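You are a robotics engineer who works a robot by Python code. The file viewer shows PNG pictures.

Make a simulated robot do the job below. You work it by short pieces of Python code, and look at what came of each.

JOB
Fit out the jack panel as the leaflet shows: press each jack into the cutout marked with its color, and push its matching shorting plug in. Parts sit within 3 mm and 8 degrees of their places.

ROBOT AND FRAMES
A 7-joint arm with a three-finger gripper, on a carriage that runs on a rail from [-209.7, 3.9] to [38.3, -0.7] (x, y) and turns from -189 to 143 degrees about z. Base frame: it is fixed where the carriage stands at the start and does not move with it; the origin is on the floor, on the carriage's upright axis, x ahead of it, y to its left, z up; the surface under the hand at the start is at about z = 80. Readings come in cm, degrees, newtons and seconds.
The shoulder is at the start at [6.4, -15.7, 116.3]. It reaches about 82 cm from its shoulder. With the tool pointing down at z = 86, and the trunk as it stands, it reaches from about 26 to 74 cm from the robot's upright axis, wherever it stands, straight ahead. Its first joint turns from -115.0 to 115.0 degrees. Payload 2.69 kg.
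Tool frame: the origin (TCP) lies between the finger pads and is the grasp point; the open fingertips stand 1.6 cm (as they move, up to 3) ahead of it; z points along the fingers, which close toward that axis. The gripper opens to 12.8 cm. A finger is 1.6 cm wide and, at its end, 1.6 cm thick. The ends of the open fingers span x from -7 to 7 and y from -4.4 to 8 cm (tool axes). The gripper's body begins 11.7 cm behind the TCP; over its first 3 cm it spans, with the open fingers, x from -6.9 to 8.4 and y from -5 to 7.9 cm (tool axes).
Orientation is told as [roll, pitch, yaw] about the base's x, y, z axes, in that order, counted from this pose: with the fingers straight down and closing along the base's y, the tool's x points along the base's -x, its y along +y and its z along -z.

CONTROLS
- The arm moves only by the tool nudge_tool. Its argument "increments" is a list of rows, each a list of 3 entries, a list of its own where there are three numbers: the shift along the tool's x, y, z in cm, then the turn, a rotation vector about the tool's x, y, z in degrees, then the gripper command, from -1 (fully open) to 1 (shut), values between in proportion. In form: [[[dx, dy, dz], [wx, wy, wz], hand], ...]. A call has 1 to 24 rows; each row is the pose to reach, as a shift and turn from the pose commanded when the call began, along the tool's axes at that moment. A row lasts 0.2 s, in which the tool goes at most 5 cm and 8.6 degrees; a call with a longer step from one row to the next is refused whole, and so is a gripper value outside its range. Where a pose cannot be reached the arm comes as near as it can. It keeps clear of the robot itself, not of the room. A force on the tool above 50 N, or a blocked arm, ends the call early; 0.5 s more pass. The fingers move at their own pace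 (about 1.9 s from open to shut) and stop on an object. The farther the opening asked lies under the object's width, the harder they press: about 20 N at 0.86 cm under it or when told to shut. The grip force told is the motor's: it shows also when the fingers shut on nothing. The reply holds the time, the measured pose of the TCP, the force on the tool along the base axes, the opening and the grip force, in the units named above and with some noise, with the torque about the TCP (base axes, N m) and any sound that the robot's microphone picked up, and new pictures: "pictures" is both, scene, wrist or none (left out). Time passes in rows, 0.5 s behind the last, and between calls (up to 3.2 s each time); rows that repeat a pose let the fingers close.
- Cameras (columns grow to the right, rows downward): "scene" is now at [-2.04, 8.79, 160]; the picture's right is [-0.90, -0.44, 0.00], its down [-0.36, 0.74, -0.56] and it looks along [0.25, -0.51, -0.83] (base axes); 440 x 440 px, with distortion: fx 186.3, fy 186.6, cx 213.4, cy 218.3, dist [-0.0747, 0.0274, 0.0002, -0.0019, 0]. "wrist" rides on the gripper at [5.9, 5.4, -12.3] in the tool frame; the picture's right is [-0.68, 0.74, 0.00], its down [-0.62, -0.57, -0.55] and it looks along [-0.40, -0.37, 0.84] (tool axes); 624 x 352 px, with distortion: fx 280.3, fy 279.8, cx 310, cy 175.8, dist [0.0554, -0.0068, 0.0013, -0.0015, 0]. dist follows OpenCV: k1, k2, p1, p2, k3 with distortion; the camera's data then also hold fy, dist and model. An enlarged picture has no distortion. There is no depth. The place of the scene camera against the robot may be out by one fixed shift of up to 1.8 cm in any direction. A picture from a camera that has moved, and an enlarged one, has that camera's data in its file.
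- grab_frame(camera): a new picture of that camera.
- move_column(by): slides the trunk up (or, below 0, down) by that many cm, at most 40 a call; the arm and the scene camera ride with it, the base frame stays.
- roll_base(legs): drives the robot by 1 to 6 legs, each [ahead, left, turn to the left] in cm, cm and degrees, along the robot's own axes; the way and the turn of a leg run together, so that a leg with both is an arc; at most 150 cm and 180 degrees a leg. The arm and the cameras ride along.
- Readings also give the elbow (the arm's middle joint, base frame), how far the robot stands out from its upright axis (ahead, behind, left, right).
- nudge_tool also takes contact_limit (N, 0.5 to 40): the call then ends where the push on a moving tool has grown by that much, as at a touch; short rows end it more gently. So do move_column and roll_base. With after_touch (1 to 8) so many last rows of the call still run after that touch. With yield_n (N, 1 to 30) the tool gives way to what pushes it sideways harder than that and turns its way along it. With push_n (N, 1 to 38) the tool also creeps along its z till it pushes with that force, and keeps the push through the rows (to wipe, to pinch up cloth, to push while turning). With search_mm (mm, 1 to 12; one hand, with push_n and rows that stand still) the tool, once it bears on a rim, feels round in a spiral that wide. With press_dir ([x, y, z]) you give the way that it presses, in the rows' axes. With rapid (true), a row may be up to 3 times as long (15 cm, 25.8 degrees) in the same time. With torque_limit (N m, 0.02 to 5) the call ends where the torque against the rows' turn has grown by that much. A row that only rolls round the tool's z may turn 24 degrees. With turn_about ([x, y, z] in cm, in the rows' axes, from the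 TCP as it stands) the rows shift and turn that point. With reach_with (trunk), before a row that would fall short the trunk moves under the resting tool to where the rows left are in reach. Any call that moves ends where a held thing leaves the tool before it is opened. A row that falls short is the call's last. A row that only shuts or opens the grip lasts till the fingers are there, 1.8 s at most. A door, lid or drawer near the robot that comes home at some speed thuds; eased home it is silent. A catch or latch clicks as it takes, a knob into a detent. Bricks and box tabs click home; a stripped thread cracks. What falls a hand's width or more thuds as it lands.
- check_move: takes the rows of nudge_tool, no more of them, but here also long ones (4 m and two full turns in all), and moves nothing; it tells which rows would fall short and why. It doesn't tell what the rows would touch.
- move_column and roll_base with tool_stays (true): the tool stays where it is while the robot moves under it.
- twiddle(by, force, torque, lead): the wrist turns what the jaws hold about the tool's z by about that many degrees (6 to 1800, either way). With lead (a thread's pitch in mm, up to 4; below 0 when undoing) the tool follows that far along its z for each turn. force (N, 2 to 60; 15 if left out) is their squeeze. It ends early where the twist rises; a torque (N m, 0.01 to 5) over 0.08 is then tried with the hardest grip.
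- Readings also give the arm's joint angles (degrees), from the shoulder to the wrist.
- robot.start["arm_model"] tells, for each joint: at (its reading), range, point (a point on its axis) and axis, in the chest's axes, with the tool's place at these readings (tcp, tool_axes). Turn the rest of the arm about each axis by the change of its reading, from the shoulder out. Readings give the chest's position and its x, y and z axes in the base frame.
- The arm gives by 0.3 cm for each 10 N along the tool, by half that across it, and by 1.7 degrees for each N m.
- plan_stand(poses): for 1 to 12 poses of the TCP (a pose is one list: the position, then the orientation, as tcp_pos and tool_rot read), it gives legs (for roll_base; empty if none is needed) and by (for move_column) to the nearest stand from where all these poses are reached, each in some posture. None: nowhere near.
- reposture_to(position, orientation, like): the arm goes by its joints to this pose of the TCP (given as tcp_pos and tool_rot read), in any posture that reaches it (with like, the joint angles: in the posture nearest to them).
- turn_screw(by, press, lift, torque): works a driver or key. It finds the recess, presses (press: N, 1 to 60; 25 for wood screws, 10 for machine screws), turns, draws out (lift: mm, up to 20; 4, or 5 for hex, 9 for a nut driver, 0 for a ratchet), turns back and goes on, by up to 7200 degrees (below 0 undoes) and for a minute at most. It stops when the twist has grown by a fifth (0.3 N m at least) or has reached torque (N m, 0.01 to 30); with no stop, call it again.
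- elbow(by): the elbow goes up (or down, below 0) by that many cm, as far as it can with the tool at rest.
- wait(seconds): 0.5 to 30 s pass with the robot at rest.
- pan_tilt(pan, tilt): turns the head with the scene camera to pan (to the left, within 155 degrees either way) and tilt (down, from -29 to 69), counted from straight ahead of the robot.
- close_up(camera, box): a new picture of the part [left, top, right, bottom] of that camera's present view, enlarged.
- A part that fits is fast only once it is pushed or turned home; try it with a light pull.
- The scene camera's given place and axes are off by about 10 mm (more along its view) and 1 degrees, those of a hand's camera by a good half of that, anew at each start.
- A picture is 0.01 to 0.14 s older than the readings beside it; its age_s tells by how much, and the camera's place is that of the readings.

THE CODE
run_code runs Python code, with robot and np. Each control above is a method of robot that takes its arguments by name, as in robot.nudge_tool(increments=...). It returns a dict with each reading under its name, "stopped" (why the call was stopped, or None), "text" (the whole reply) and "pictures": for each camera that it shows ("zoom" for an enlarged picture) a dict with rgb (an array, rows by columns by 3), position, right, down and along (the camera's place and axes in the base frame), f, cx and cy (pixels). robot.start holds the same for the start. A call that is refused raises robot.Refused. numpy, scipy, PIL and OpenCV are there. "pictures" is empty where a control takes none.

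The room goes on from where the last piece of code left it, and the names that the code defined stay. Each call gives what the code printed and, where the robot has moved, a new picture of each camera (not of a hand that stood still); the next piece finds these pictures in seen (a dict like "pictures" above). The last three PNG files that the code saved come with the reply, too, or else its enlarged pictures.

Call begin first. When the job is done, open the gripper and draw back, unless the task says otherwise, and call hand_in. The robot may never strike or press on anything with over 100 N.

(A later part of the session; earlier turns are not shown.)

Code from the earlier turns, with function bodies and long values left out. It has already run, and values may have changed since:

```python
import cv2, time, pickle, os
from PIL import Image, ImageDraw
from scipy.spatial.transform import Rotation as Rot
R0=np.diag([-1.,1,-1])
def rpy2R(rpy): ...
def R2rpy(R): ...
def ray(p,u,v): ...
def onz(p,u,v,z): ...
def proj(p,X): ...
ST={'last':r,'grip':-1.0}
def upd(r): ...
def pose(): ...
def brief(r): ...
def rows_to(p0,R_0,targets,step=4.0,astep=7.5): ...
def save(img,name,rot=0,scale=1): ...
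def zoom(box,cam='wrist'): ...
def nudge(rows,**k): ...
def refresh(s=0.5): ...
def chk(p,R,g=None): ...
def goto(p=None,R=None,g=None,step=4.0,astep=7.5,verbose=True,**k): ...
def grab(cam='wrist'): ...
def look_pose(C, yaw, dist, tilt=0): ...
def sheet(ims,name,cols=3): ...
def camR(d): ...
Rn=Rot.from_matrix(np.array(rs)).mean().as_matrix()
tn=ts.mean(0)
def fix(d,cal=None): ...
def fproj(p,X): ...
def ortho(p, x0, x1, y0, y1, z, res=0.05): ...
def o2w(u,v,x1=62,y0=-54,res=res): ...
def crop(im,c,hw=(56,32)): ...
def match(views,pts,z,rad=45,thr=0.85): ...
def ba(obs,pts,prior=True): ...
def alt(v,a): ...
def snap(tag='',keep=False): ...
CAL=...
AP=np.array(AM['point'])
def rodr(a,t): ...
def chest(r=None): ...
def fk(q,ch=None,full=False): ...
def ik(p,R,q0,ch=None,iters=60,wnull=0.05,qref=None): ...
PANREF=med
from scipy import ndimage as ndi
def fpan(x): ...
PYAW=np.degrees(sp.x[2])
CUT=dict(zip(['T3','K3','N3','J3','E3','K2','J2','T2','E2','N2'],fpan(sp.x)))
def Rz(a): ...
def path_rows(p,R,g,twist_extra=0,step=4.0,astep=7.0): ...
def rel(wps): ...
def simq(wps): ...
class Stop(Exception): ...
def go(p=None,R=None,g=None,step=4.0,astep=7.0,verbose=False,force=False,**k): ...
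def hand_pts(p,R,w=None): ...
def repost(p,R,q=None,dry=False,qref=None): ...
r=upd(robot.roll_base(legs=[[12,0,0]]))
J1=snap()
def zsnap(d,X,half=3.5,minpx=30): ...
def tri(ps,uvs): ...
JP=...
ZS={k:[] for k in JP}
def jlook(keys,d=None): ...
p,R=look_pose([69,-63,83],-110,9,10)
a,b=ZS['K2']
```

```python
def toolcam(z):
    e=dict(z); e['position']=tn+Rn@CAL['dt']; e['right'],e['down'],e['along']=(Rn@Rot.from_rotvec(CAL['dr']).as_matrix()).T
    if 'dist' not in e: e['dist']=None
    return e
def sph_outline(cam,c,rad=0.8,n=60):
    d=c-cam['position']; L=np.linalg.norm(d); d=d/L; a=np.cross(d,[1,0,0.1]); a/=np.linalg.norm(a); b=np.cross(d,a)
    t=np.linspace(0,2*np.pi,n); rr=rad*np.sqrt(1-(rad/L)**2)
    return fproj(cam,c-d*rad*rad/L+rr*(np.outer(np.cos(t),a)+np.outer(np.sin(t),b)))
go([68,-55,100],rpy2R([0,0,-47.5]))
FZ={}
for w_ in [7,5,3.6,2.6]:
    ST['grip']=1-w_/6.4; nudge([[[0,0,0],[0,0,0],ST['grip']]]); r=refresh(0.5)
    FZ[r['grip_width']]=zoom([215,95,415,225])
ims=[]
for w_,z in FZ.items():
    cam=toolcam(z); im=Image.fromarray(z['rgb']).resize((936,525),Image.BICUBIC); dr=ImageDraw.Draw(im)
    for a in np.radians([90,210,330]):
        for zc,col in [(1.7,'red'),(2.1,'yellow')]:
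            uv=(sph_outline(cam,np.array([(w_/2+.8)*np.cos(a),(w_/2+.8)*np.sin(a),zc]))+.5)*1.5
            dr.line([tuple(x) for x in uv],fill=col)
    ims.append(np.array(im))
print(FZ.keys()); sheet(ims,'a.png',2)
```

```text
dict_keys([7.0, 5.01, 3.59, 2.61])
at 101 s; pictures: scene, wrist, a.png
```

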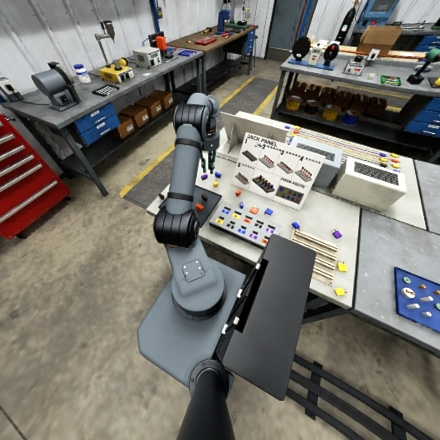

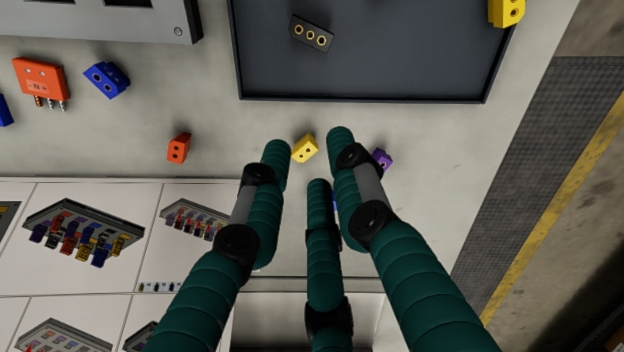

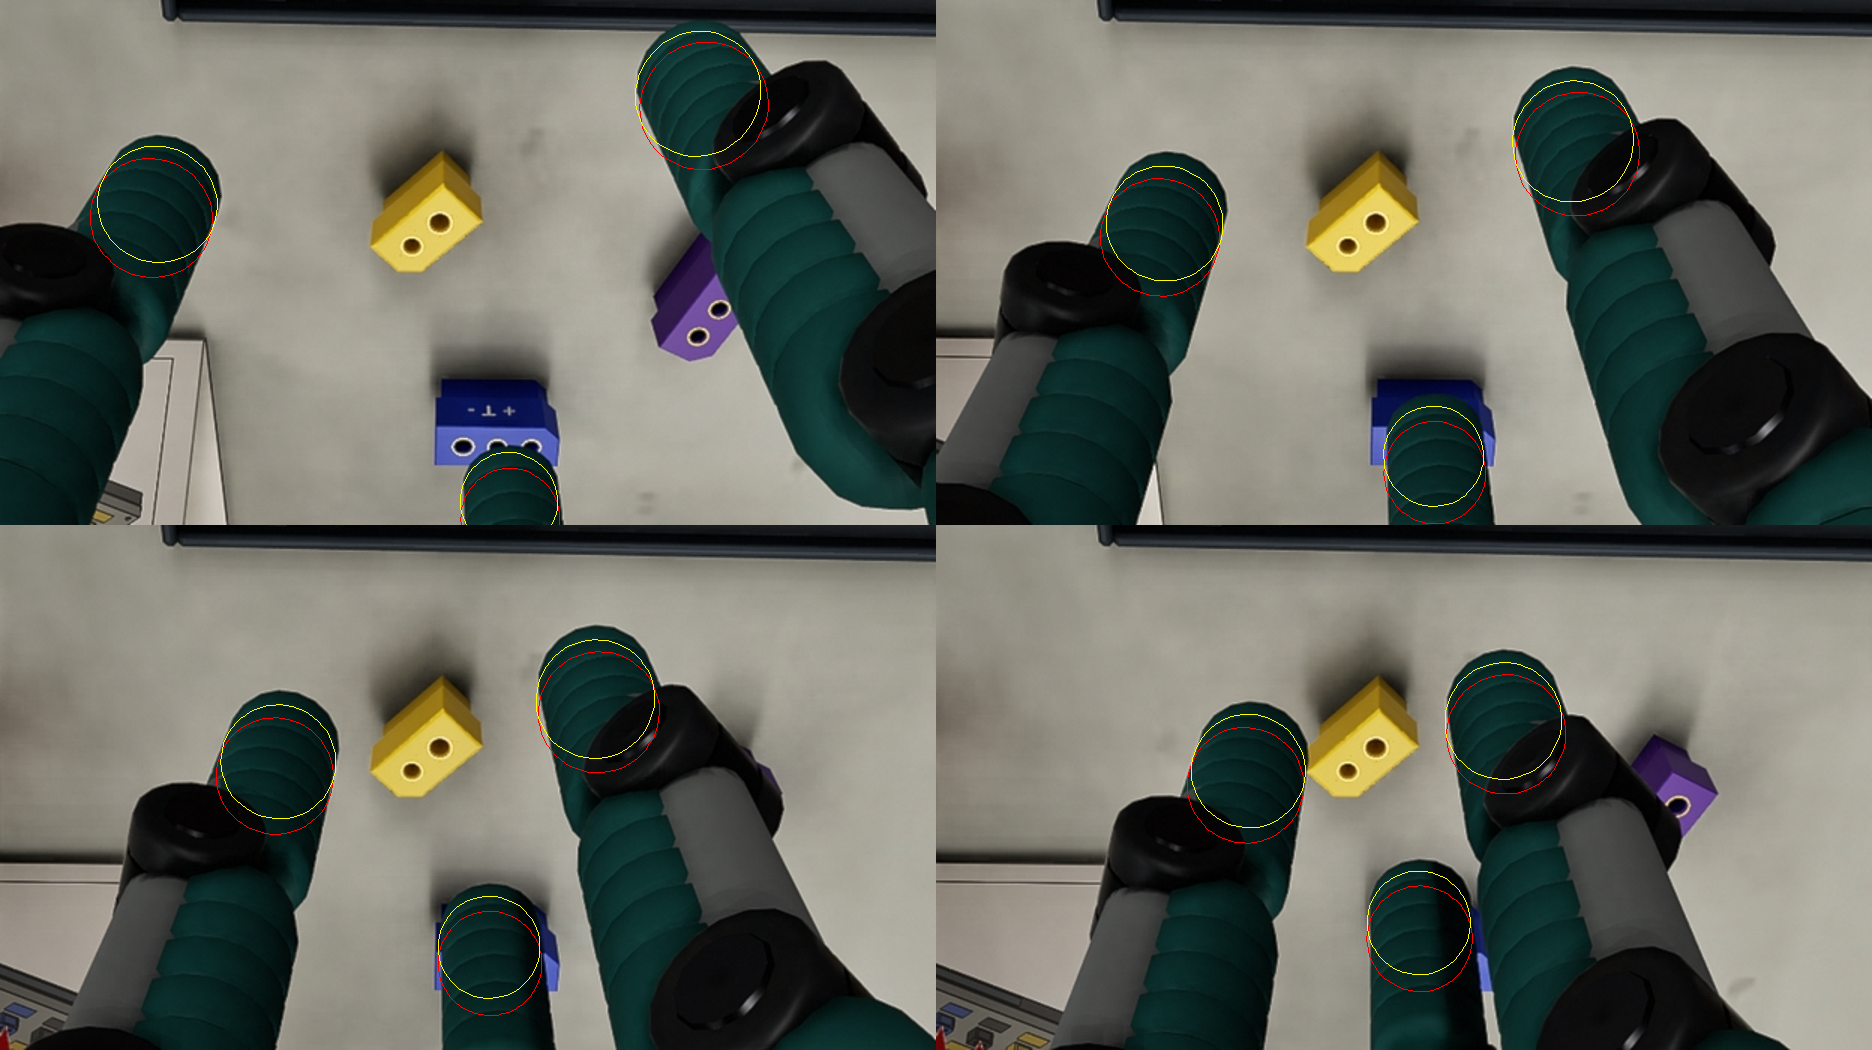

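```python
def wcmd(w): return float(np.clip(1-w/6.4,-1,1))
def setw(w):
    ST['grip']=wcmd(w); return nudge([[[0,0,0],[0,0,0],ST['grip']]])
def touch(dvec,lim=3,step=0.2,**k):
    p0,R_0=pose(); dvec=np.array(dvec,float); n=int(min(24,max(1,np.ceil(np.linalg.norm(dvec)/step))))
    rows=[[list(map(float,R_0.T@dvec*i/n)),[0,0,0],ST['grip']] for i in range(1,n+1)]
    return nudge(rows,contact_limit=lim,**k)
go([60.5,-60.5,92],rpy2R([0,0,-47.5])); go([60.5,-60.5,84.2],rpy2R([0,0,-47.5]),step=2)
for w_ in [2.7,4.5,0.4]:
    setw(w_); r=touch([0,0,-2],3,0.1); brief(r); d=snap(); print(ST['last']['mean force'],d['pt'])
    go(pose()[0]+[0,0,1.0],rpy2R([0,0,-47.5]))
go([62,-58,92],rpy2R([0,0,-47.5]))
print(r['text'])
```

```text
t 107.7 pos [60.3, -60.26, 82.91] rot [0.1, 0.1, -47.5] F [0.0, 0.2, -0.2] T [-0.02, -0.01, 0.03] w 2.61 0.1 stop stopped in row 15: the force on the tool changed by as much as was asked; the commanded pose now lies on the row's line, as far along as the tool got
[0.13, 0.11, 0.49] [ 60.17 -60.31  82.99]
t 112.5 pos [60.42, -60.22, 83.18] rot [0.1, 0.1, -47.5] F [0.7, -0.7, 0.1] T [-0.03, -0.03, -0.01] w 4.52 0.1 stop stopped in row 12: the force on the tool changed by as much as was asked; the commanded pose now lies on the row's line, as far along as the tool got
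[-0.04, -0.05, 0.15] [ 60.39 -60.21  83.09]
t 117.9 pos [60.39, -60.22, 82.67] rot [-0.1, -0.2, -47.4] F [-0.3, 0.0, 0.3] T [-0.01, 0.01, 0.02] w 0.45 0.0 stop stopped in row 14: the force on the tool changed by as much as was asked; the commanded pose now lies on the row's line, as far along as the tool got
[-0.14, -0.2, 0.36] [ 60.34 -60.25  82.71]
t: 117.9
tcp_pos: [60.39, -60.22, 82.67]
tool_rot: [-0.1, -0.2, -47.4]
ft_force: [-0.3, 0.0, 0.3]
ft_torque: [-0.01, 0.01, 0.02]
grip_width: 0.45
grip_force: 0.0
joint angles: [47.2, 33.9, 71.3, 58.8, -15.4, 57.9, -49.2]
elbow: [57.04, -40.09, 122.88]
joints allow a turn about the tool's z of: [230.0, -130.0]
trunk travel left (down, up): [-78.8, 20.2]
robot x, y, heading: [36.68, -0.7, 0.1]
stands out: [31.4, 267.1, 22.7, 66.5]
chest position: [36.14, -0.61, 117.07]
chest axes: [[1.0, -0.0009, 0.0], [0.0009, 1.0, 0.0], [0.0, 0.0, 1.0]]
head pan, tilt: [-63.9, 55.7]
stopped in row 14: the force on the tool changed by as much as was asked; the commanded pose now lies on the row's line, as far along as the tool got
at 120 s; pictures: scene, wrist
```

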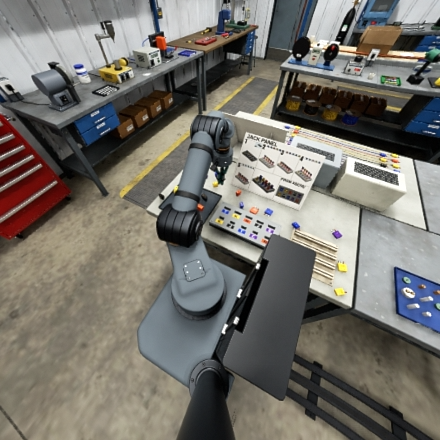

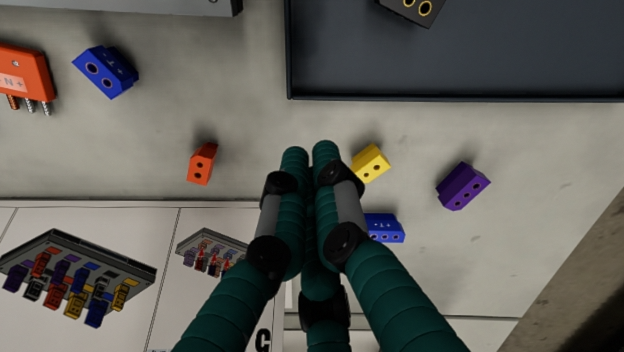

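```python
def tipz(w): return float(np.interp(w,[0.2,0.45,1.5,2.6,3.5,4.5,6,7.5,9.5,12.8],[2.55,2.6,2.76,2.88,2.96,3.0,3.0,2.88,2.55,1.6]))
def champoly(a,b,c): return np.array([[-a,-b],[a,-b],[a,b-c],[a-c,b],[-a,b]])
def circ(cx,cy,r,n=16): t=np.linspace(0,2*np.pi,n,endpoint=False); return np.c_[cx+r*np.cos(t),cy+r*np.sin(t)]
class Model:
    def __init__(s): s.P=[];s.T=[];s.Wt=[];s.solids=[];s.cyl=[]
    def seg(s,a,b,w=1,sp=0.15):
        a,b=np.array(a,float),np.array(b,float); L=np.linalg.norm(b-a); n=max(1,int(round(L/sp)))
        for i in range(n): s.P.append(a+(b-a)*(i+.5)/n); s.T.append((b-a)/L); s.Wt.append(w)
    def solid(s,poly,z0,z1):
        N=[[0,0,1],[0,0,-1]];D=[z1,-z0]
        for i in range(len(poly)):
            e=poly[(i+1)%len(poly)]-poly[i]; n=np.array([e[1],-e[0],0])/np.linalg.norm(e); N.append(n); D.append(n[:2]@poly[i])
        s.solids.append((np.array(N,float),np.array(D)))
    def prism(s,poly,z0,z1,w=1,top=True,bot=True):
        s.solid(poly,z0,z1)
        for i in range(len(poly)):
            a,b=poly[i],poly[(i+1)%len(poly)]
            if top: s.seg([*a,z1],[*b,z1],w)
            if bot: s.seg([*a,z0],[*b,z0],w)
            s.seg([*a,z0],[*a,z1],w)
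    def ring(s,c,u,v,r,w=1,n=14):
        c,u,v=map(np.array,(c,u,v))
        for t in np.linspace(0,2*np.pi,n,endpoint=False):
            s.P.append(c+r*(u*np.cos(t)+v*np.sin(t))); s.T.append(-u*np.sin(t)+v*np.cos(t)); s.Wt.append(w)
    def done(s): s.P=np.array(s.P,float); s.T=np.array(s.T,float); s.Wt=np.array(s.Wt,float); return s
def holes(n): return [-1.11,0,1.11] if n==3 else [-0.555,0.555]
def jack_model(n,seated=False):
    m=Model(); a=2.025 if n==3 else 1.47
    m.prism(champoly(a,0.815,0.47),-1.55,0)
    if not seated: m.prism(champoly(a-0.2,0.625,0.40),-2.93,-1.55,0.6,top=False)
    for i,x in enumerate(holes(n)): m.ring([x,0,0],[1,0,0],[0,1,0],0.36 if i==0 else 0.32,1.2)
    return m.done()
JM={2:jack_model(2),3:jack_model(3)}; JS={2:jack_model(2,True),3:jack_model(3,True)}
def finger_caps(cam):
    if 'Rt' not in cam: return []
    w=cam['w']; out=[]; tz=tipz(w); r_=w/2+0.8
    for a in np.radians([90,210,330]):
        e=np.array([np.cos(a),np.sin(a),0]); z=np.array([0,0,1.])
        for A,B,rad in [(e*r_+z*(tz-.65),e*r_+z*(tz-3),0.9),(e*(r_+.45)+z*(tz-3.3),e*(r_+.45)+z*(tz-7.2),1.3),(e*(r_+.4)+z*(tz-7.5),e*3.6+z*-12,1.3)]:
            out.append((cam['Rt']@A+cam['pt'],cam['Rt']@B+cam['pt'],rad))
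    return out
def seg_dist(P,o,A,B):
    # distance between segments P-o (many) and A-B, by sampling A-B
    S=A+np.linspace(0,1,14)[:,None]*(B-A); d=o-P; L2=(d*d).sum(1)
    t=np.clip(((S[None]-P[:,None])*d[:,None]).sum(2)/L2[:,None],0,1)
    return np.linalg.norm(P[:,None]+t[...,None]*d[:,None]-S[None],axis=2).min(1)
def hits(solids,P,o,eps=0.025):
    hid=np.zeros(len(P),bool); d=o-P
    for N,D in solids:
        num=(D-eps)[None]-P@N.T; den=d@N.T
        with np.errstate(divide='ignore',invalid='ignore'): t=num/den
        tin=np.where(den<0,t,-np.inf).max(1); tout=np.where(den>0,t,np.inf).min(1)
        hid|=(np.maximum(tin,0)<np.minimum(tout,1))
    return hid
def samples(m,cam,R,t,occ=()):
    o=R.T@(cam['position']-t); P,T,Wt=m.P,m.T,m.Wt
    if m.cyl:
        Ps,Ts,Ws=[P],[T],[Wt]
        for (x,r_,z0,z1) in m.cyl:
            v=o-np.array([x,0,0]); n=np.array([-v[1],v[0],0]); n/=np.linalg.norm(n)+1e-9
            for sg in (1,-1):
                zs=np.arange(z0,z1,0.12); Ps.append(np.array([x,0,0])+sg*r_*n+np.outer(zs,[0,0,1])); Ts.append(np.tile([0,0,1.],(len(zs),1))); Ws.append(np.ones(len(zs)))
        P,T,Wt=np.concatenate(Ps),np.concatenate(Ts),np.concatenate(Ws)
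    vis=~hits(m.solids,P,o); X=P@R.T+t
    for A,B,rad in finger_caps(cam): vis&=seg_dist(X,cam['position'],A,B)>rad
    for (m2,R2,t2) in occ: vis&=~hits(m2.solids,(X-t2)@R2,R2.T@(cam['position']-t2),eps=0.0 )
    uv=fproj(cam,X); h,w=cam['rgb'].shape[:2]; vis&=(uv[:,0]>4)&(uv[:,0]<w-5)&(uv[:,1]>4)&(uv[:,1]<h-5)
    return P[vis],T[vis],Wt[vis]
def prep(cam):
    if 'G' not in cam:
        im=np.sqrt(cam['rgb'].astype(np.float32)+6)*12; cam['G']=cv2.GaussianBlur(im,(0,0),0.9)
    return cam['G']
def profiles(cam,P,T,R,t,rng):
    X=P@R.T+t; uv=fproj(cam,X); tg=fproj(cam,X+0.02*T@R.T)-uv; tg/=np.linalg.norm(tg,axis=1)[:,None]+1e-9; nr=np.c_[-tg[:,1],tg[:,0]]
    sc=cam['f']/((t-cam['position'])@cam['along']); n=max(3,int(rng*sc)); ks=np.arange(-n-1,n+2)
    G=prep(cam); pr=0
    for off in (-2,0,2):
        q=(uv[:,None]+ks[None,:,None]*nr[:,None]+off*tg[:,None]).astype(np.float32)
        pr=pr+cv2.remap(G,q[...,0],q[...,1],cv2.INTER_LINEAR,borderMode=cv2.BORDER_REPLICATE)/3
    g=np.linalg.norm(pr[:,2:]-pr[:,:-2],axis=2)/2
    return uv,nr,g,ks[1:-1],sc
def apply(x,R,t): return Rot.from_rotvec(x[3:]).as_matrix()@R,t+x[:3]
def score(m,cams,R,t,occ=()):
    s=0;n=0
    for cam in cams:
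        P,T,Wt=samples(m,cam,R,t,occ)
        if len(P)<3: continue
        uv,nr,g,ks,sc=profiles(cam,P,T,R,t,0.0); c=len(ks)//2; s+=(np.minimum(g[:,c-1:c+2].max(1),8)*Wt).sum(); n+=Wt.sum()
    return s/max(n,1)
def fit(m,cams,R,t,sig=(1,1,1,.3,.3,.3),rngs=(0.45,0.3,0.2,0.12,0.08,0.06),occ=()):
    R=R.copy(); t=np.array(t,float); Ri,ti=R.copy(),t.copy(); sig=np.array(sig,float); info=None
    for rng in rngs:
        data=[]
        for cam in cams:
            P,T,Wt=samples(m,cam,R,t,occ)
            if len(P)<3: continue
            uv,nr,g,ks,sc=profiles(cam,P,T,R,t,rng)
            pk=(g[:,1:-1]>=g[:,:-2])&(g[:,1:-1]>=g[:,2:]); gs=np.where(pk,np.minimum(g[:,1:-1],10+0.1*g[:,1:-1]),0)*np.exp(-0.5*(ks[1:-1]/(0.8*ks[-1]))**2)
            j=gs.argmax(1)+1; i=np.arange(len(j)); a,b,c=g[i,j-1],g[i,j],g[i,j+1]
            off=ks[j]+np.clip(0.5*(a-c)/np.minimum(a-2*b+c,-1e-6),-.5,.5); ok=(gs.max(1)>1.5)
            data.append((cam,P[ok],nr[ok],(uv+off[:,None]*nr)[ok],(Wt*np.minimum(b/6,1))[ok],sc))
        if not data: break
        def resid(x):
            R2,t2=apply(x,R,t); return np.concatenate([((fproj(cam,P@R2.T+t2)-q)*nr).sum(1)/sc for cam,P,nr,q,w,sc in data])
        w0=np.concatenate([d_[4] for d_ in data]); x=np.zeros(6); r0=resid(x)
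        J=np.stack([(resid(np.eye(6)[k_]*1e-4)-r0)/1e-4 for k_ in range(6)],1)
        x0=np.r_[t-ti,Rot.from_matrix(R@Ri.T).as_rotvec()]; c=max(0.02,rng*0.3)
        for it in range(8):
            r_=r0+J@x; w=w0/(1+(r_/c)**2)/(0.06**2)
            H=J.T@(J*w[:,None])+np.diag(1/sig**2); x=np.linalg.solve(H,-J.T@(w*r0)-x0/sig**2)
        R,t=apply(x,R,t); r_=r0+J@x
        info=dict(n=len(r_),inl=round(float((np.abs(r_)<0.03).mean()),2),sd=np.sqrt(np.diag(np.linalg.inv(H)))*[1,1,1,57.3,57.3,57.3])
    return R,t,info
def fit_multi(m,cams,R,t,starts,**k):
    best=None
    for dx in starts:
        R1,t1=apply(np.array(dx,float),R,np.array(t,float)); R1,t1,info=fit(m,cams,R1,t1,**k); s=score(m,cams,R1,t1,k.get('occ',()))
        if info is None: continue
        if best is None or s>best[0]: best=(s,R1,t1,info)
    best[3]['score']=round(float(best[0]),2)
    return best[1:]
def overlay(cam,items,scale=1.5):
    im=Image.fromarray(cam['rgb']); im=im.resize((int(im.width*scale),int(im.height*scale)),Image.BICUBIC); dr=ImageDraw.Draw(im)
    for n_,(m,R,t) in enumerate(items):
        P,T,Wt=samples(m,cam,R,t,[x for j,x in enumerate(items) if j!=n_]); X=P@R.T+t
        if not len(P): continue
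        a=(fproj(cam,X-0.04*T@R.T)+.5)*scale; b=(fproj(cam,X+0.04*T@R.T)+.5)*scale
        for u,v in zip(a,b): dr.line([tuple(u),tuple(v)],fill=[(0,255,0),(0,255,255),(255,0,255)][n_%3])
    return np.array(im)
def eul(R): return Rot.from_matrix(R).as_euler('xyz',degrees=True)
ims=[]
for k_,t0,y0 in [('T3',[69.8,-70.1,83.05],3),('K2',[67.3,-62.3,83.05],-135)]:
    m=JM[int(k_[1])]; t_=time.time(); R,t,info=fit(m,ZS[k_],Rz(y0),t0); print(k_,t,eul(R),info,time.time()-t_)
    ims+=[overlay(c,[(m,R,t)]) for c in ZS[k_]]
sheet(ims,'a.png',2)
```

```text
T3 [ 69.64 -70.32  82.98] [ 0.26 -1.36  0.75] {'n': 380, 'inl': 0.82, 'sd': array([0.01, 0.02, 0.02, 0.38, 0.41, 0.45])} 0.2987058162689209
K2 [ 67.36 -62.36  83.01] [   0.28    1.31 -136.42] {'n': 340, 'inl': 0.77, 'sd': array([0.01, 0.01, 0.02, 0.43, 0.39, 0.38])} 0.24482345581054688
at 120 s; pictures: a.png
```

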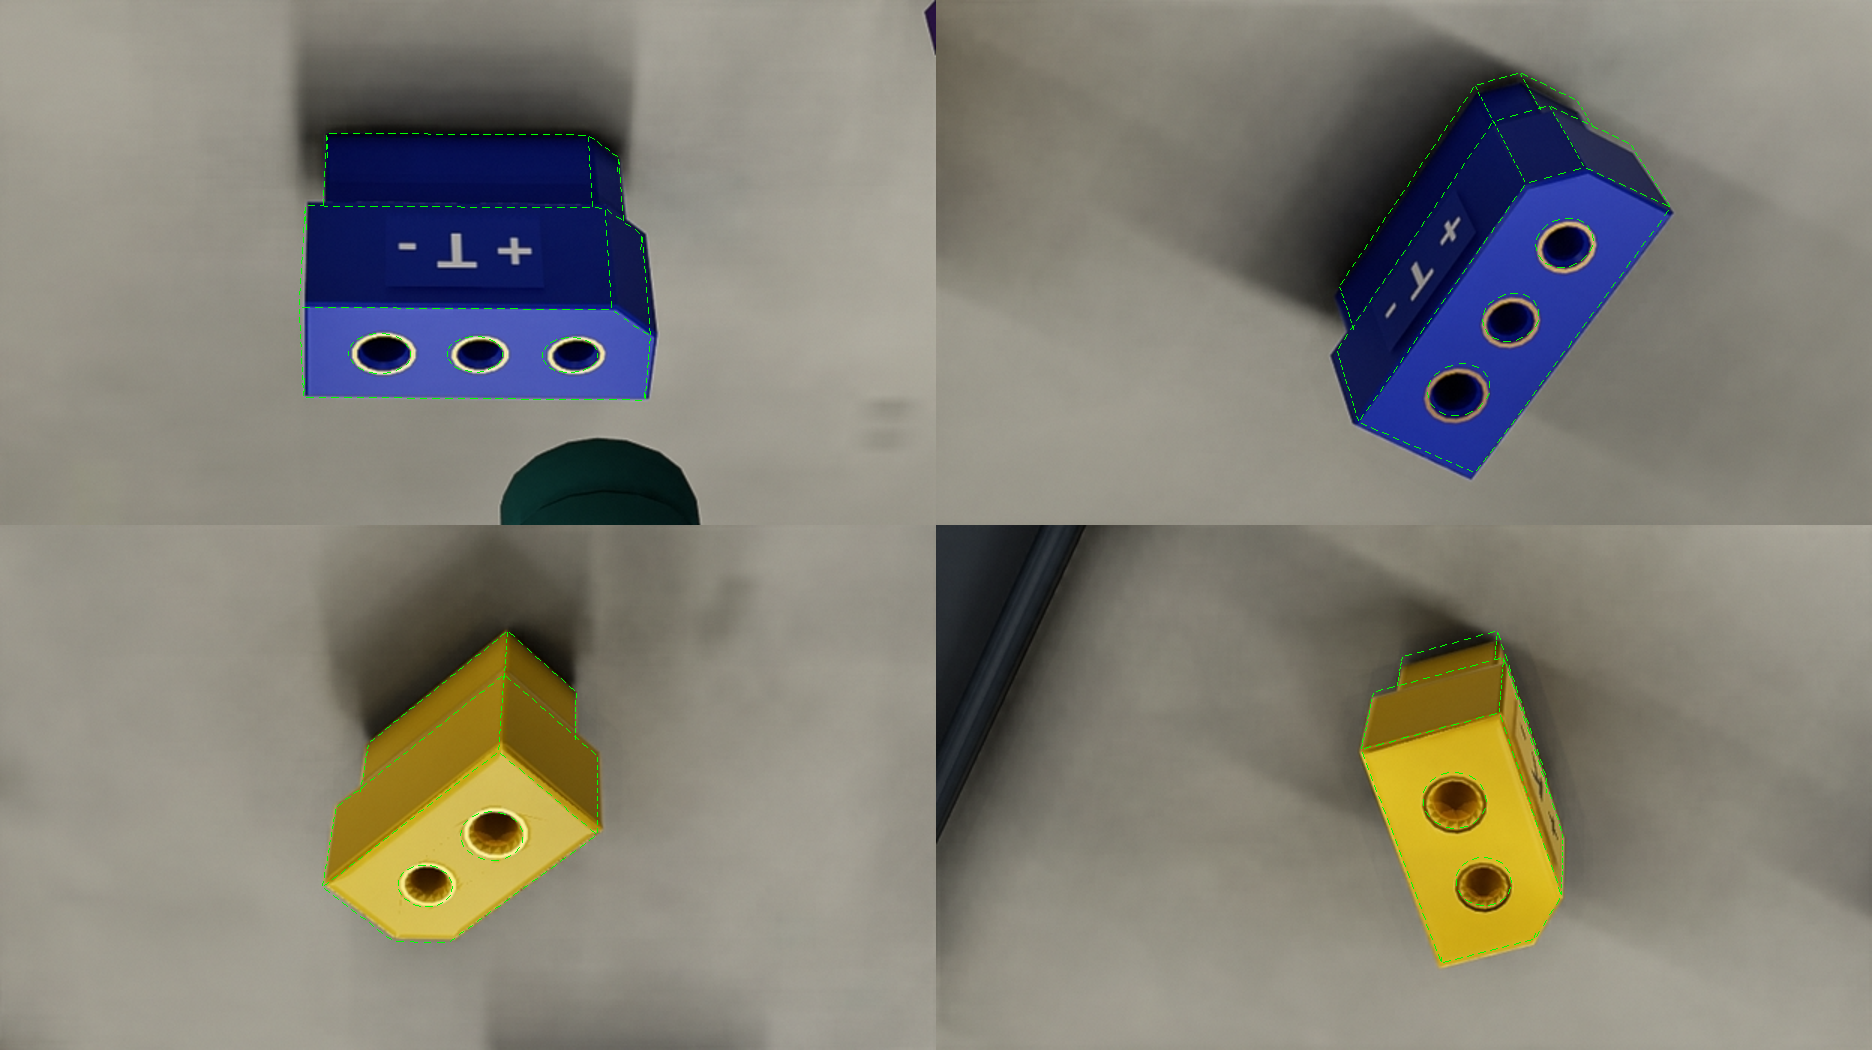

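```python
ls=[]
for key,(u,v) in zip(CUT,[(353,358),(594,363),(835,368),(1077,373),(1317,378),(348,632),(589,637),(830,642),(1071,647),(1312,651)]):
    reg=PANREF[v-48:v+49,u-90:u+91].astype(float); bg=np.median(reg[-4:].reshape(-1,3),0); dd=np.linalg.norm(reg-bg,axis=2); m=ndi.binary_fill_holes(dd>0.5*np.median(dd[30:60,30:45]))
    lab,n=ndi.label(m); m=lab==lab[48,40]; yy,xx=np.nonzero(m); c=np.array([62-(xx.mean()+u-90)*.025,-54+(yy.mean()+v-48)*.025])
    a=np.radians(1.15); xr=xx*np.cos(a)+yy*np.sin(a); yr=-xx*np.sin(a)+yy*np.cos(a)
    ls.append([*(Rz(PYAW)[:2,:2].T@(c-CUT[key])),xr.std()*12**.5*.025,yr.std()*12**.5*.025])
print(np.array(ls).round(3).tolist()); LAB=np.median(ls,0); print(LAB)
ZPAN=84.04
def panel_model(skip=()):
    m=Model(); c0=np.mean(list(CUT.values()),0)
    for key in CUT:
        c=Rz(PYAW)[:2,:2].T@(CUT[key]-c0); a,b=LAB[2]/2,LAB[3]/2; l=c+LAB[:2]
        P=np.array([[-a,-b],[a,-b],[a,b],[-a,b]])+l
        for i in range(4): m.seg([*P[i],0],[*P[(i+1)%4],0],1,0.2)
    return m.done(),np.r_[c0,ZPAN]
PM,PT0=panel_model(); PR0=Rz(PYAW)
CUTL={k_:np.r_[PR0[:2,:2].T@(CUT[k_]-PT0[:2]),0] for k_ in CUT}
JI={'T3':(69.64,-70.3,83.03,1),'E3':(76.1,-65,83.03,-118),'K2':(67.36,-62.36,83.03,-136.4),'N2':(52.6,-62.2,83.03,71.6),'J3':(68,-50.05,83.35,158),'E2':(74.6,-45.75,83.35,-126),'N3':(67.1,-42.65,83.35,-7.6),'K3':(85.15,-47.5,83.35,-68),'J2':(90.2,-39.8,83.03,-5),'T2':(46.6,-54.3,83.03,-66)}
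THUMB={'T':0,'A':-120,'B':120}   # tool yaw = jack yaw + this
def jgrasp(R,t,n,th,depth=1.3):
    yaw=np.degrees(np.arctan2(R[1,0],R[0,0])); wc=2.7 if n==3 else 2.6
    off=wc/2-0.815
    return t-Rz(yaw)@[0,off,0]+[0,0,-depth+tipz(wc)],rpy2R([0,0,yaw+THUMB[th]])
def fine(p,R,tol=0.06,atol=0.35,n=3,verbose=False):
    for i in range(n+1):
        d=snap(); e=np.array(p)-d['pt']; rv=Rot.from_matrix(d['Rt'].T@R).as_rotvec(degrees=True)
        if verbose: print('  fine',e,rv)
        if (np.linalg.norm(e)<tol and np.linalg.norm(rv)<atol) or i==n: return d
        nudge([[list(map(float,d['Rt'].T@e)),list(map(float,rv)),ST['grip']]]*2)
def locate_jack(key,d,zfree=0.15,starts=None):
    n=int(key[1]); x,y,z,yaw=JI[key]; c=zsnap(d,[x,y,z-1],3.0)
    starts=starts or [[0,0,0,0,0,0]]+[[a,b,0,0,0,0] for a,b in [(.4,0),(-.4,0),(0,.4),(0,-.4)]]+[[0,0,0,0,0,.15],[0,0,0,0,0,-.15]]
    R,t,info=fit_multi(JM[n],[c],Rz(yaw),[x,y,z],starts,sig=(1,1,zfree,.004,.004,.3))
    print(key,t,eul(R),info); JI[key]=(*t,eul(R)[2]); return R,t,overlay(c,[(JM[n],R,t)],1.0)
for key in JI:
    x,y,z,yaw=JI[key]; s_=''
    for th in 'BTA':
        p,R=jgrasp(Rz(yaw),np.array([x,y,z]),int(key[1]),th); ps=R2rpy(R)[2]; ps=(ps+100+180)%360-180-100
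        q,e,ea=ik(p,R,[45,30,60,70,-15,60,-90-ps]); s_+=f' {th}: j7 {q[6]:.0f} e{e+ea:.1f}'
    print(key,s_,q)
```

```text
[[0.029, 2.413, 3.56, 1.871], [0.016, 2.41, 3.579, 1.877], [-0.009, 2.415, 3.555, 1.847], [-0.028, 2.415, 3.56, 1.882], [-0.026, 2.422, 3.581, 1.903], [0.034, 2.43, 3.596, 1.871], [0.015, 2.432, 3.57, 1.868], [-0.007, 2.437, 3.569, 1.865], [-0.032, 2.439, 3.57, 1.915], [-0.038, 2.448, 3.571, 1.856]]
[-0.01  2.43  3.57  1.87]
T3  B: j7 151 e155.4 T: j7 -128 e182.3 A: j7 -4 e180.3 [ 109.   -132.    103.52    5.    -49.08  109.66   -3.53]
E3  B: j7 -91 e4.8 T: j7 34 e8.0 A: j7 119 e92.3 [ 20.47  54.5  118.33   5.   -45.31 137.91 118.58]
K2  B: j7 -75 e0.0 T: j7 45 e0.0 A: j7 165 e0.0 [ 56.22  15.25  76.32  41.65 -20.32  73.03 164.55]
N2  B: j7 65 e0.0 T: j7 -169 e1.6 A: j7 -54 e0.0 [ 59.32  27.18  68.14  60.71 -16.04  59.8  -54.2 ]
J3  B: j7 -0 e0.0 T: j7 119 e0.0 A: j7 -119 e0.0 [  36.7    34.44   55.94   89.83  -10.24   39.73 -119.45]
E2  B: j7 -67 e0.0 T: j7 52 e0.0 A: j7 169 e0.8 [ 23.27  42.15  56.95  87.25 -10.74  41.57 169.  ]
N3  B: j7 167 e0.0 T: j7 -72 e0.0 A: j7 48 e0.0 [ 26.91  45.98  50.19 105.58  -7.11  28.05  47.53]
K3  B: j7 -120 e0.0 T: j7 -0 e0.0 A: j7 119 e0.0 [ 33.74  18.69  67.78  60.62 -16.21  60.33 119.3 ]
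J2  B: j7 169 e5.6 T: j7 -53 e0.0 A: j7 66 e0.0 [ 26.31  17.57  65.47  67.09 -14.7   55.36  66.36]
T2  B: j7 -162 e0.0 T: j7 -43 e0.0 A: j7 77 e0.0 [ 49.23  49.18  57.39  87.24 -10.61  41.07  76.92]
at 120 s; pictures: none, as the robot has not moved
```

```python
def panel_model():
    m=Model()
    for key,l_ in zip(CUT,ls):
        a,b=LAB[2]/2,LAB[3]/2; l=CUTL[key][:2]+l_[:2]
        P=np.array([[-a,-b],[a,-b],[a,b],[-a,b]])+l
        for i in range(4): m.seg([*P[i],0],[*P[(i+1)%4],0],1,0.2)
    return m.done()
PM=panel_model()
def plist(p,R): return [*map(float,p),*map(float,R2rpy(R))]
for keys in (['E3'],['T3'],['E3','T3','J2']):
    ps=[plist(*jgrasp(Rz(JI[k_][3]),np.array(JI[k_][:3]),3,'T')) for k_ in keys]+[[29,-47,87,0,0,0],[53,-40,87,0,0,0]]
    print(keys,robot.plan_stand(poses=ps)['text'])
q=np.array([45,0,90,5,0,90,0]); 
print(np.linalg.norm(AP[3]-AP[2]),np.linalg.norm(AP[5]-AP[3]),np.linalg.norm(AP[5]-AP[4]))
for hd,bx in [(0,38.2),(-30,38.2),(-60,38.2)]:
    for cz in [116.5,112]:
        ch=(np.array([bx,-0.7,cz]),Rz(hd))
        for key in ['E3','T3','J2']:
            p,R=jgrasp(Rz(JI[key][3]),np.array(JI[key][:3]),3,'T'); ps=R2rpy(R)[2]
            q,e,ea=ik(p,R,[60+hd,5,80,30,-15,80,-90-ps],ch,qref=[60+hd,0,80,30,-15,80,0]); print(hd,cz,key,q,round(e,2),round(ea,1))
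```

```text
['E3'] legs: None
by: None
['T3'] legs: None
by: None
['E3', 'T3', 'J2'] legs: None
by: None
28.93418220720952 23.57049214590141 15.850419552806798
0 116.5 E3 [ 46.88  22.08  86.93  16.01 -25.73  88.07  23.24] 2.69 3.0
0 116.5 T3 [ 109.   -132.    106.7     5.    -57.43  107.2  -120.  ] 62.73 115.3
0 116.5 J2 [ 47.06  -8.45  60.8   76.72 -12.97  49.45 -46.58] 0.0 0.0
0 112 E3 [ 67.8   -5.33  87.14   9.53 -34.82 106.8   22.18] 5.89 4.9
0 112 T3 [ 82.34 -15.63  85.6   13.46 -28.85 103.69 -98.42] 9.67 6.5
0 112 J2 [ 47.34  -8.83  54.82  77.37 -14.84  55.8  -48.34] 0.0 0.0
-30 116.5 E3 [ 20.67  14.95  84.99  20.51 -25.6   87.69  26.77] 1.05 0.8
-30 116.5 T3 [  38.06    0.89   98.44   10.18  -36.21  111.97 -104.36] 16.25 20.5
-30 116.5 J2 [ 15.22  -9.68  58.71  81.91 -11.93  45.78 -42.46] 0.0 0.0
-30 112 E3 [ 20.83  14.73  80.7   19.21 -28.69  95.25  23.74] 0.99 0.6
-30 112 T3 [ -17.96   73.54   63.51   57.54  -15.02   65.16 -102.42] 14.63 5.3
-30 112 J2 [ 15.54 -10.11  52.58  82.53 -13.81  52.32 -44.23] 0.0 0.0
-60 116.5 E3 [ -0.34   0.03  87.25  15.55 -27.4   92.03  30.92] 0.07 0.1
-60 116.5 T3 [-18.92  32.72  80.87  29.67 -22.78  81.46 -97.69] 4.82 1.0
-60 116.5 J2 [-15.47 -12.71  59.65  79.57 -12.4   47.45 -39.22] 0.0 0.0
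-60 112 E3 [ -0.33   0.02  81.09  18.33 -29.32  96.61  29.  ] 0.0 0.0
-60 112 T3 [ -23.05   38.02   82.79   14.55  -30.21   98.75 -106.21] 5.09 0.5
-60 112 J2 [-15.23 -13.03  53.59  80.19 -14.27  53.89 -41.01] 0.0 0.0
at 120 s; pictures: scene, wrist
```

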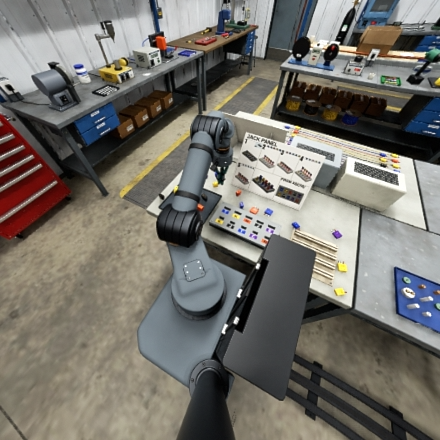

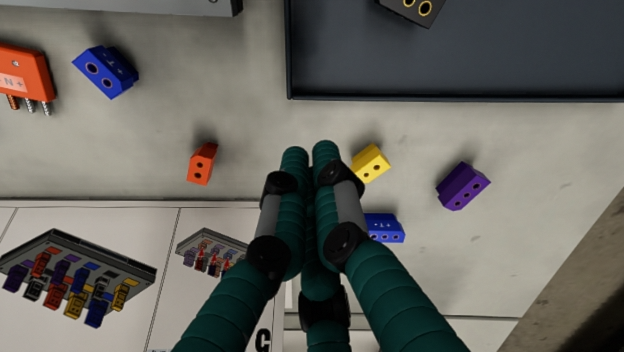

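```python
go([60,-45,100],rpy2R([0,0,-47.5]),g=wcmd(6))
r=upd(robot.roll_base(legs=[[1.5,0,0]],tool_stays=True)); brief(r)
r=upd(robot.roll_base(legs=[[0,0,-62]],tool_stays=True)); print(r['text'])
r=upd(robot.move_column(by=-4,tool_stays=True)); print(r['text'])
```

```text
t 122.2 pos [59.91, -45.14, 99.98] rot [0.0, 0.1, -47.6] F [0.1, 0.0, 0.7] T [0.04, -0.03, 0.02] w 5.97 0.0 stop None
t: 131.3
tcp_pos: [60.37, -44.96, 99.89]
tool_rot: [-0.1, 0.2, -47.1]
ft_force: [-0.4, -1.0, -0.2]
ft_torque: [0.0, -0.02, 0.0]
grip_width: 5.97
grip_force: 0.1
joint angles: [-20.1, 32.5, 17.7, 122.1, -12.6, 46.9, -38.9]
elbow: [55.57, -28.21, 143.66]
trunk travel left (down, up): [-78.8, 20.2]
robot x, y, heading: [37.87, -0.61, -61.3]
stands out: [56.0, 142.7, 24.8, 239.6]
chest position: [37.73, -0.69, 117.21]
chest axes: [[0.4756, -0.8796, 0.0], [0.8796, 0.4756, 0.0], [0.0, 0.0, 1.0]]
head pan, tilt: [-63.9, 55.7]
t: 132.6
tcp_pos: [60.4, -44.95, 99.93]
tool_rot: [-0.1, 0.2, -47.1]
ft_force: [1.1, 0.0, -0.3]
ft_torque: [0.01, 0.01, 0.03]
grip_width: 5.97
grip_force: 0.0
joint angles: [-19.2, 31.1, 12.7, 118.1, -15.7, 57.6, -41.7]
elbow: [54.78, -26.11, 140.55]
trunk travel left (down, up): [-74.8, 24.2]
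robot x, y, heading: [37.87, -0.61, -61.3]
stands out: [56.0, 142.7, 24.8, 239.6]
chest position: [37.61, -0.74, 113.29]
chest axes: [[0.4756, -0.8796, 0.0], [0.8796, 0.4756, 0.0], [0.0, 0.0, 1.0]]
head pan, tilt: [-63.9, 55.7]
at 133 s; pictures: scene, wrist
```

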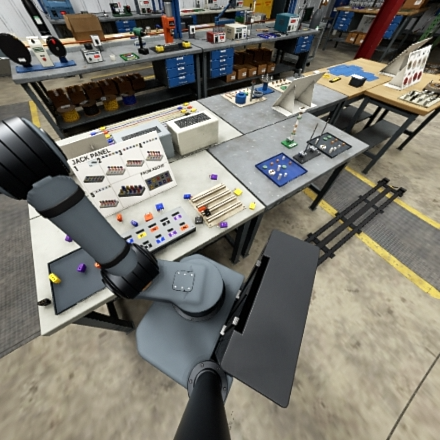

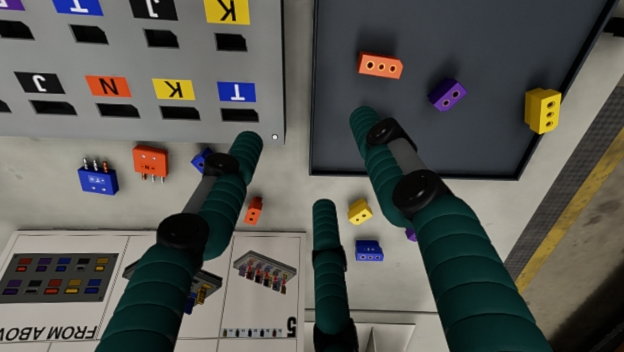

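```python
robot.pan_tilt(pan=-10,tilt=55)
def lean(p,R,pivot,deg):
    c=chest()[0]; o=np.array([pivot[0]-c[0],pivot[1]-c[1],0]); o/=np.linalg.norm(o)
    Q=Rot.from_rotvec(np.cross(o,[0,0,1])*np.radians(deg)).as_matrix()   # turns -z toward outward
    return pivot+Q@(p-pivot),Q@R
def jpose(key): x,y,z,yaw=JI[key]; return Rz(yaw),np.array([x,y,z])
def jg(key,th,ln=0):
    Rj,tj=jpose(key); p,R=jgrasp(Rj,tj,int(key[1]),th); return lean(p,R,tj-[0,0,.6],ln)
p,R=jg('E3','T',7); print(p,R[:,2],R2rpy(R))
print(chk(p,R)['text']); print(chk(p-4*R[:,2],R)['text'])
go(p-12*R[:,2],R,g=wcmd(5.5),verbose=True)
go(p-4*R[:,2],R,verbose=True)
d=snap(); Rj,tj,im=locate_jack('E3',d); save(im,'a.png',scale=1.5)
```

```text
[ 75.49 -64.52  84.55] [ 0.06 -0.1  -0.99] [   6.     -3.61 -118.19]
every row is in reach
every row is in reach
t 137.0 pos [74.68, -63.44, 96.42] rot [5.9, -3.8, -118.1] F [0.3, -0.1, 0.1] T [0.02, -0.01, 0.04] w 5.44 0.0 stop None
[-17.2, 19.4, 53.3, 53.5, -21.7, 78.2, 31.9]
t 138.1 pos [75.46, -63.84, 88.46] rot [6.1, -3.5, -118.0] F [1.3, 0.4, -0.2] T [-0.05, 0.05, -0.01] w 5.47 0.1 stop None
[-19.0, 21.6, 61.6, 55.5, -16.8, 65.6, 35.3]
E3 [ 76.18 -64.91  83.09] [   0.09    0.01 -117.86] {'n': 210, 'inl': 0.94, 'sd': array([0.03, 0.02, 0.07, 0.21, 0.21, 0.3 ]), 'score': 7.45}
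at 139 s; pictures: scene, wrist, a.png
```

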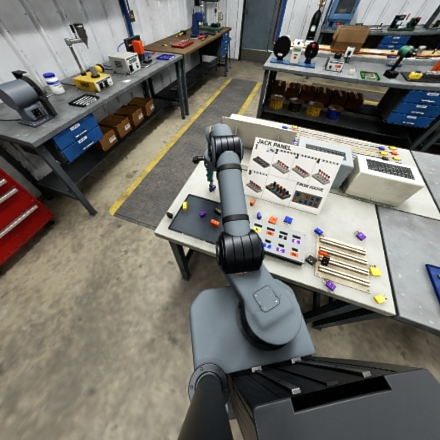

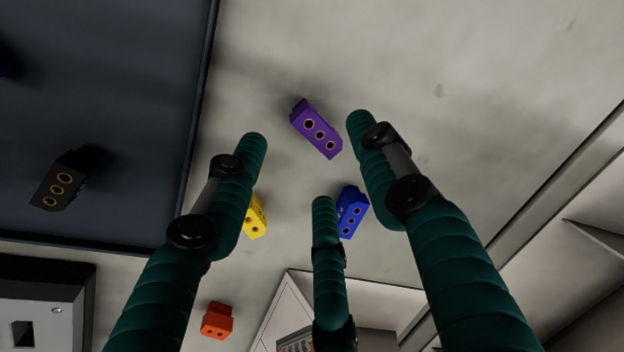

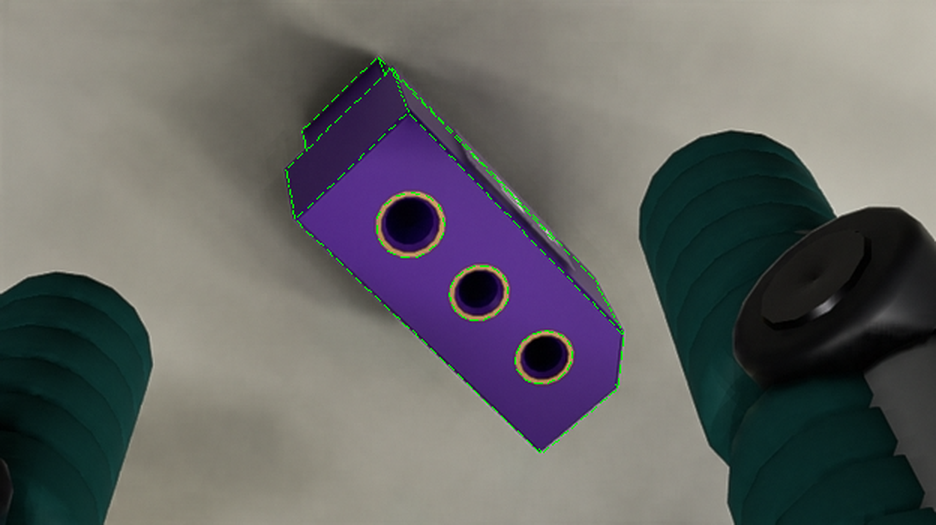

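```python
for ln in [3,4,5,6]:
    p,R=jg('E3','T',ln); print(ln,chk(p,R)['text'][:60])
p,R=jg('E3','T',5.5)
go(p-2.0*R[:,2],R,g=wcmd(4.3),step=2); d=fine(p-2.0*R[:,2],R,verbose=True)
r=touch(p-d['pt'],4,0.3); brief(r)
d=fine(p,R,verbose=True); Rj,tj,im=locate_jack('E3',d)
def inhand(d,R,t): return d['Rt'].T@R,d['Rt'].T@(t-d['pt'])
def squeeze(w):
    ST['grip']=wcmd(w); r=nudge([[[0,0,0],[0,0,0],ST['grip']]]*2); return r
r=squeeze(1.6); brief(r)
d=snap(); c=zsnap(d,tj-[0,0,1],3); R1,t1,info=fit(JM[3],[c],Rj,tj); print(t1,eul(R1),info)
Rh,th_=inhand(d,R1,t1); print(th_,eul(Rh@R0))
sheet([im,overlay(c,[(JM[3],R1,t1)],1.0)],'a.png',2)
```

```text
3 every row is in reach
4 every row is in reach
5 every row is in reach
6 every row is in reach
  fine [-0.26 -0.16  0.02] [-0.05  0.2  -0.06]
  fine [0.11 0.14 0.04] [-0.08 -0.22 -0.02]
  fine [ 0.07  0.02 -0.13] [-0.07 -0.22 -0.06]
  fine [-0.04  0.15  0.15] [-0.02  0.16 -0.04]
t 145.2 pos [75.42, -64.55, 84.67] rot [4.7, -3.0, -118.0] F [0.2, 0.0, 1.1] T [0.02, 0.03, 0.0] w 4.27 0.0 stop None
  fine [ 0.14  0.01 -0.08] [-0.04  0.21 -0.03]
  fine [-0.01 -0.06  0.11] [-0.02  0.15 -0.01]
  fine [-0.05  0.12  0.02] [ 0.31 -0.21 -0.04]
  fine [ 0.04 -0.21 -0.03] [-0.03  0.13 -0.08]
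E3 [ 76.22 -64.82  83.15] [   0.03    0.01 -118.19] {'n': 190, 'inl': 0.96, 'sd': array([0.03, 0.02, 0.07, 0.21, 0.21, 0.34]), 'score': 7.46}
t 149.8 pos [75.56, -64.2, 84.66] rot [4.7, -3.0, -118.1] F [-0.4, -0.2, 0.3] T [0.0, -0.02, 0.03] w 2.69 20.2 stop None
[ 76.1  -64.79  83.14] [   3.83    0.44 -118.06] {'n': 135, 'inl': 0.93, 'sd': array([0.07, 0.03, 0.14, 0.64, 0.73, 0.57])}
[-0.11  0.6   1.59] [0.87 3.4  0.27]
at 150 s; pictures: scene, wrist, a.png
```

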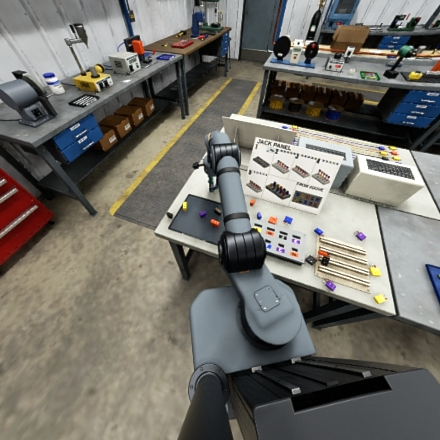

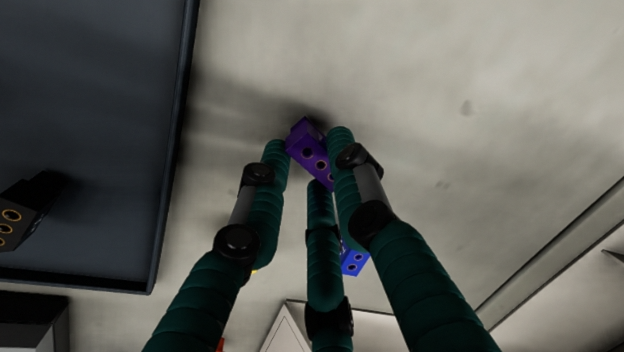

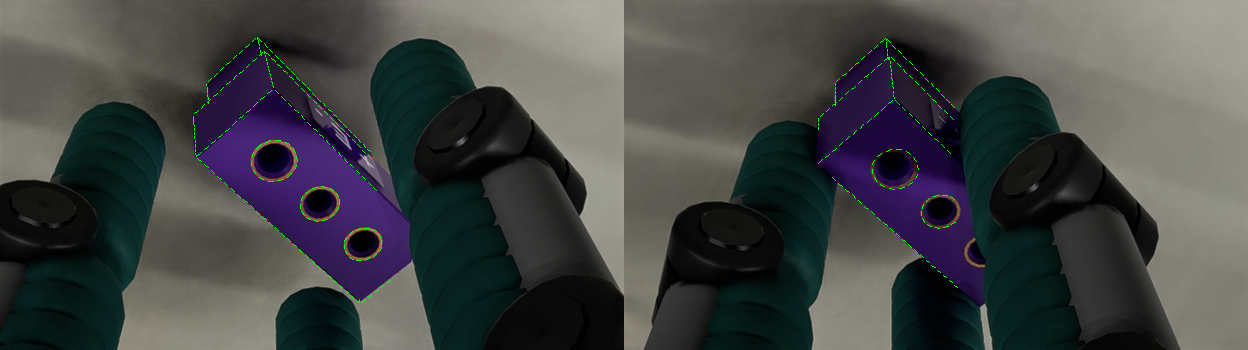

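```python
p0,R_0=pose(); go(p0+[-0.3,0.5,3],R_0,step=1.5); go(p0+[-2,3,9],R_0)
HR,HT=Rh,th_
def tool_for(Ro,to):  # tool pose that puts the held part at Ro,to
    R=Ro@HR.T; return to-R@HT,R
def cut_pose(key,h,PR=None,PT=None):
    PR=PR0 if PR is None else PR; PT=PT0 if PT is None else PT
    return PR,PT+PR@(CUTL[key]+[0,0,h])
p,R=tool_for(*cut_pose('E3',2.95+5)); go(p,R,verbose=True)
def panel_fit(d,occ=(),around=None):
    cams=[fix(d)]
    if around is not None: cams=[zsnap(d,around,6.5)]
    PR,PT,info=fit(PM,cams,PR0,PT0,sig=(.3,.3,.15,.003,.003,.004),rngs=(0.4,0.25,0.15,0.1),occ=occ)
    return PR,PT,info,cams[0]
def hand_fit(d,m,half=3,off=(0,0,-1),**k):
    global HR,HT
    Ro,to=d['Rt']@HR,d['pt']+d['Rt']@HT; c=zsnap(d,to+Ro@np.array(off),half)
    k.setdefault('sig',(.3,.3,.3,.1,.1,.1)); k.setdefault('rngs',(0.25,0.15,0.1,0.07,0.06))
    Ro,to,info=fit(m,[c],Ro,to,**k); HR,HT=inhand(d,Ro,to); return Ro,to,info,c
d=snap(); Ro,to,info,c=hand_fit(d,JM[3]); print(HT,eul(HR@R0),info)
PR,PT,info,c2=panel_fit(d,[(JM[3],Ro,to)]); print(PT-PT0,eul(PR),info)
PR,PT,info,c3=panel_fit(d,[(JM[3],Ro,to)],around=cut_pose('E3',0)[1]); print(PT-PT0,eul(PR),info)
sheet([overlay(c,[(JM[3],Ro,to)],1.5),overlay(c2,[(PM,PR,PT),(JM[3],Ro,to)],1.5)[:525],overlay(c3,[(PM,PR,PT),(JM[3],Ro,to)],1.5)],'a.png',2)
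```

```text
t 156.0 pos [28.64, -48.2, 93.79] rot [1.0, -3.4, -0.8] F [-0.5, 1.0, -0.1] T [0.0, 0.02, 0.02] w 2.69 20.5 stop None
[19.0, 40.1, 23.2, 119.5, -8.3, 46.4, -134.9]
[-0.13  0.58  1.63] [ 0.66  3.33 -0.  ] {'n': 120, 'inl': 0.89, 'sd': array([0.05, 0.05, 0.12, 0.55, 0.61, 0.6 ])}
[ 0.01 -0.02  0.06] [ 0.09 -0.02 -1.11] {'n': 520, 'inl': 0.83, 'sd': array([0.01, 0.  , 0.02, 0.09, 0.05, 0.02])}
[ 0.05 -0.02  0.05] [ 0.01 -0.05 -1.1 ] {'n': 193, 'inl': 0.95, 'sd': array([0.02, 0.01, 0.03, 0.15, 0.14, 0.06])}
at 156 s; pictures: scene, wrist, a.png
```

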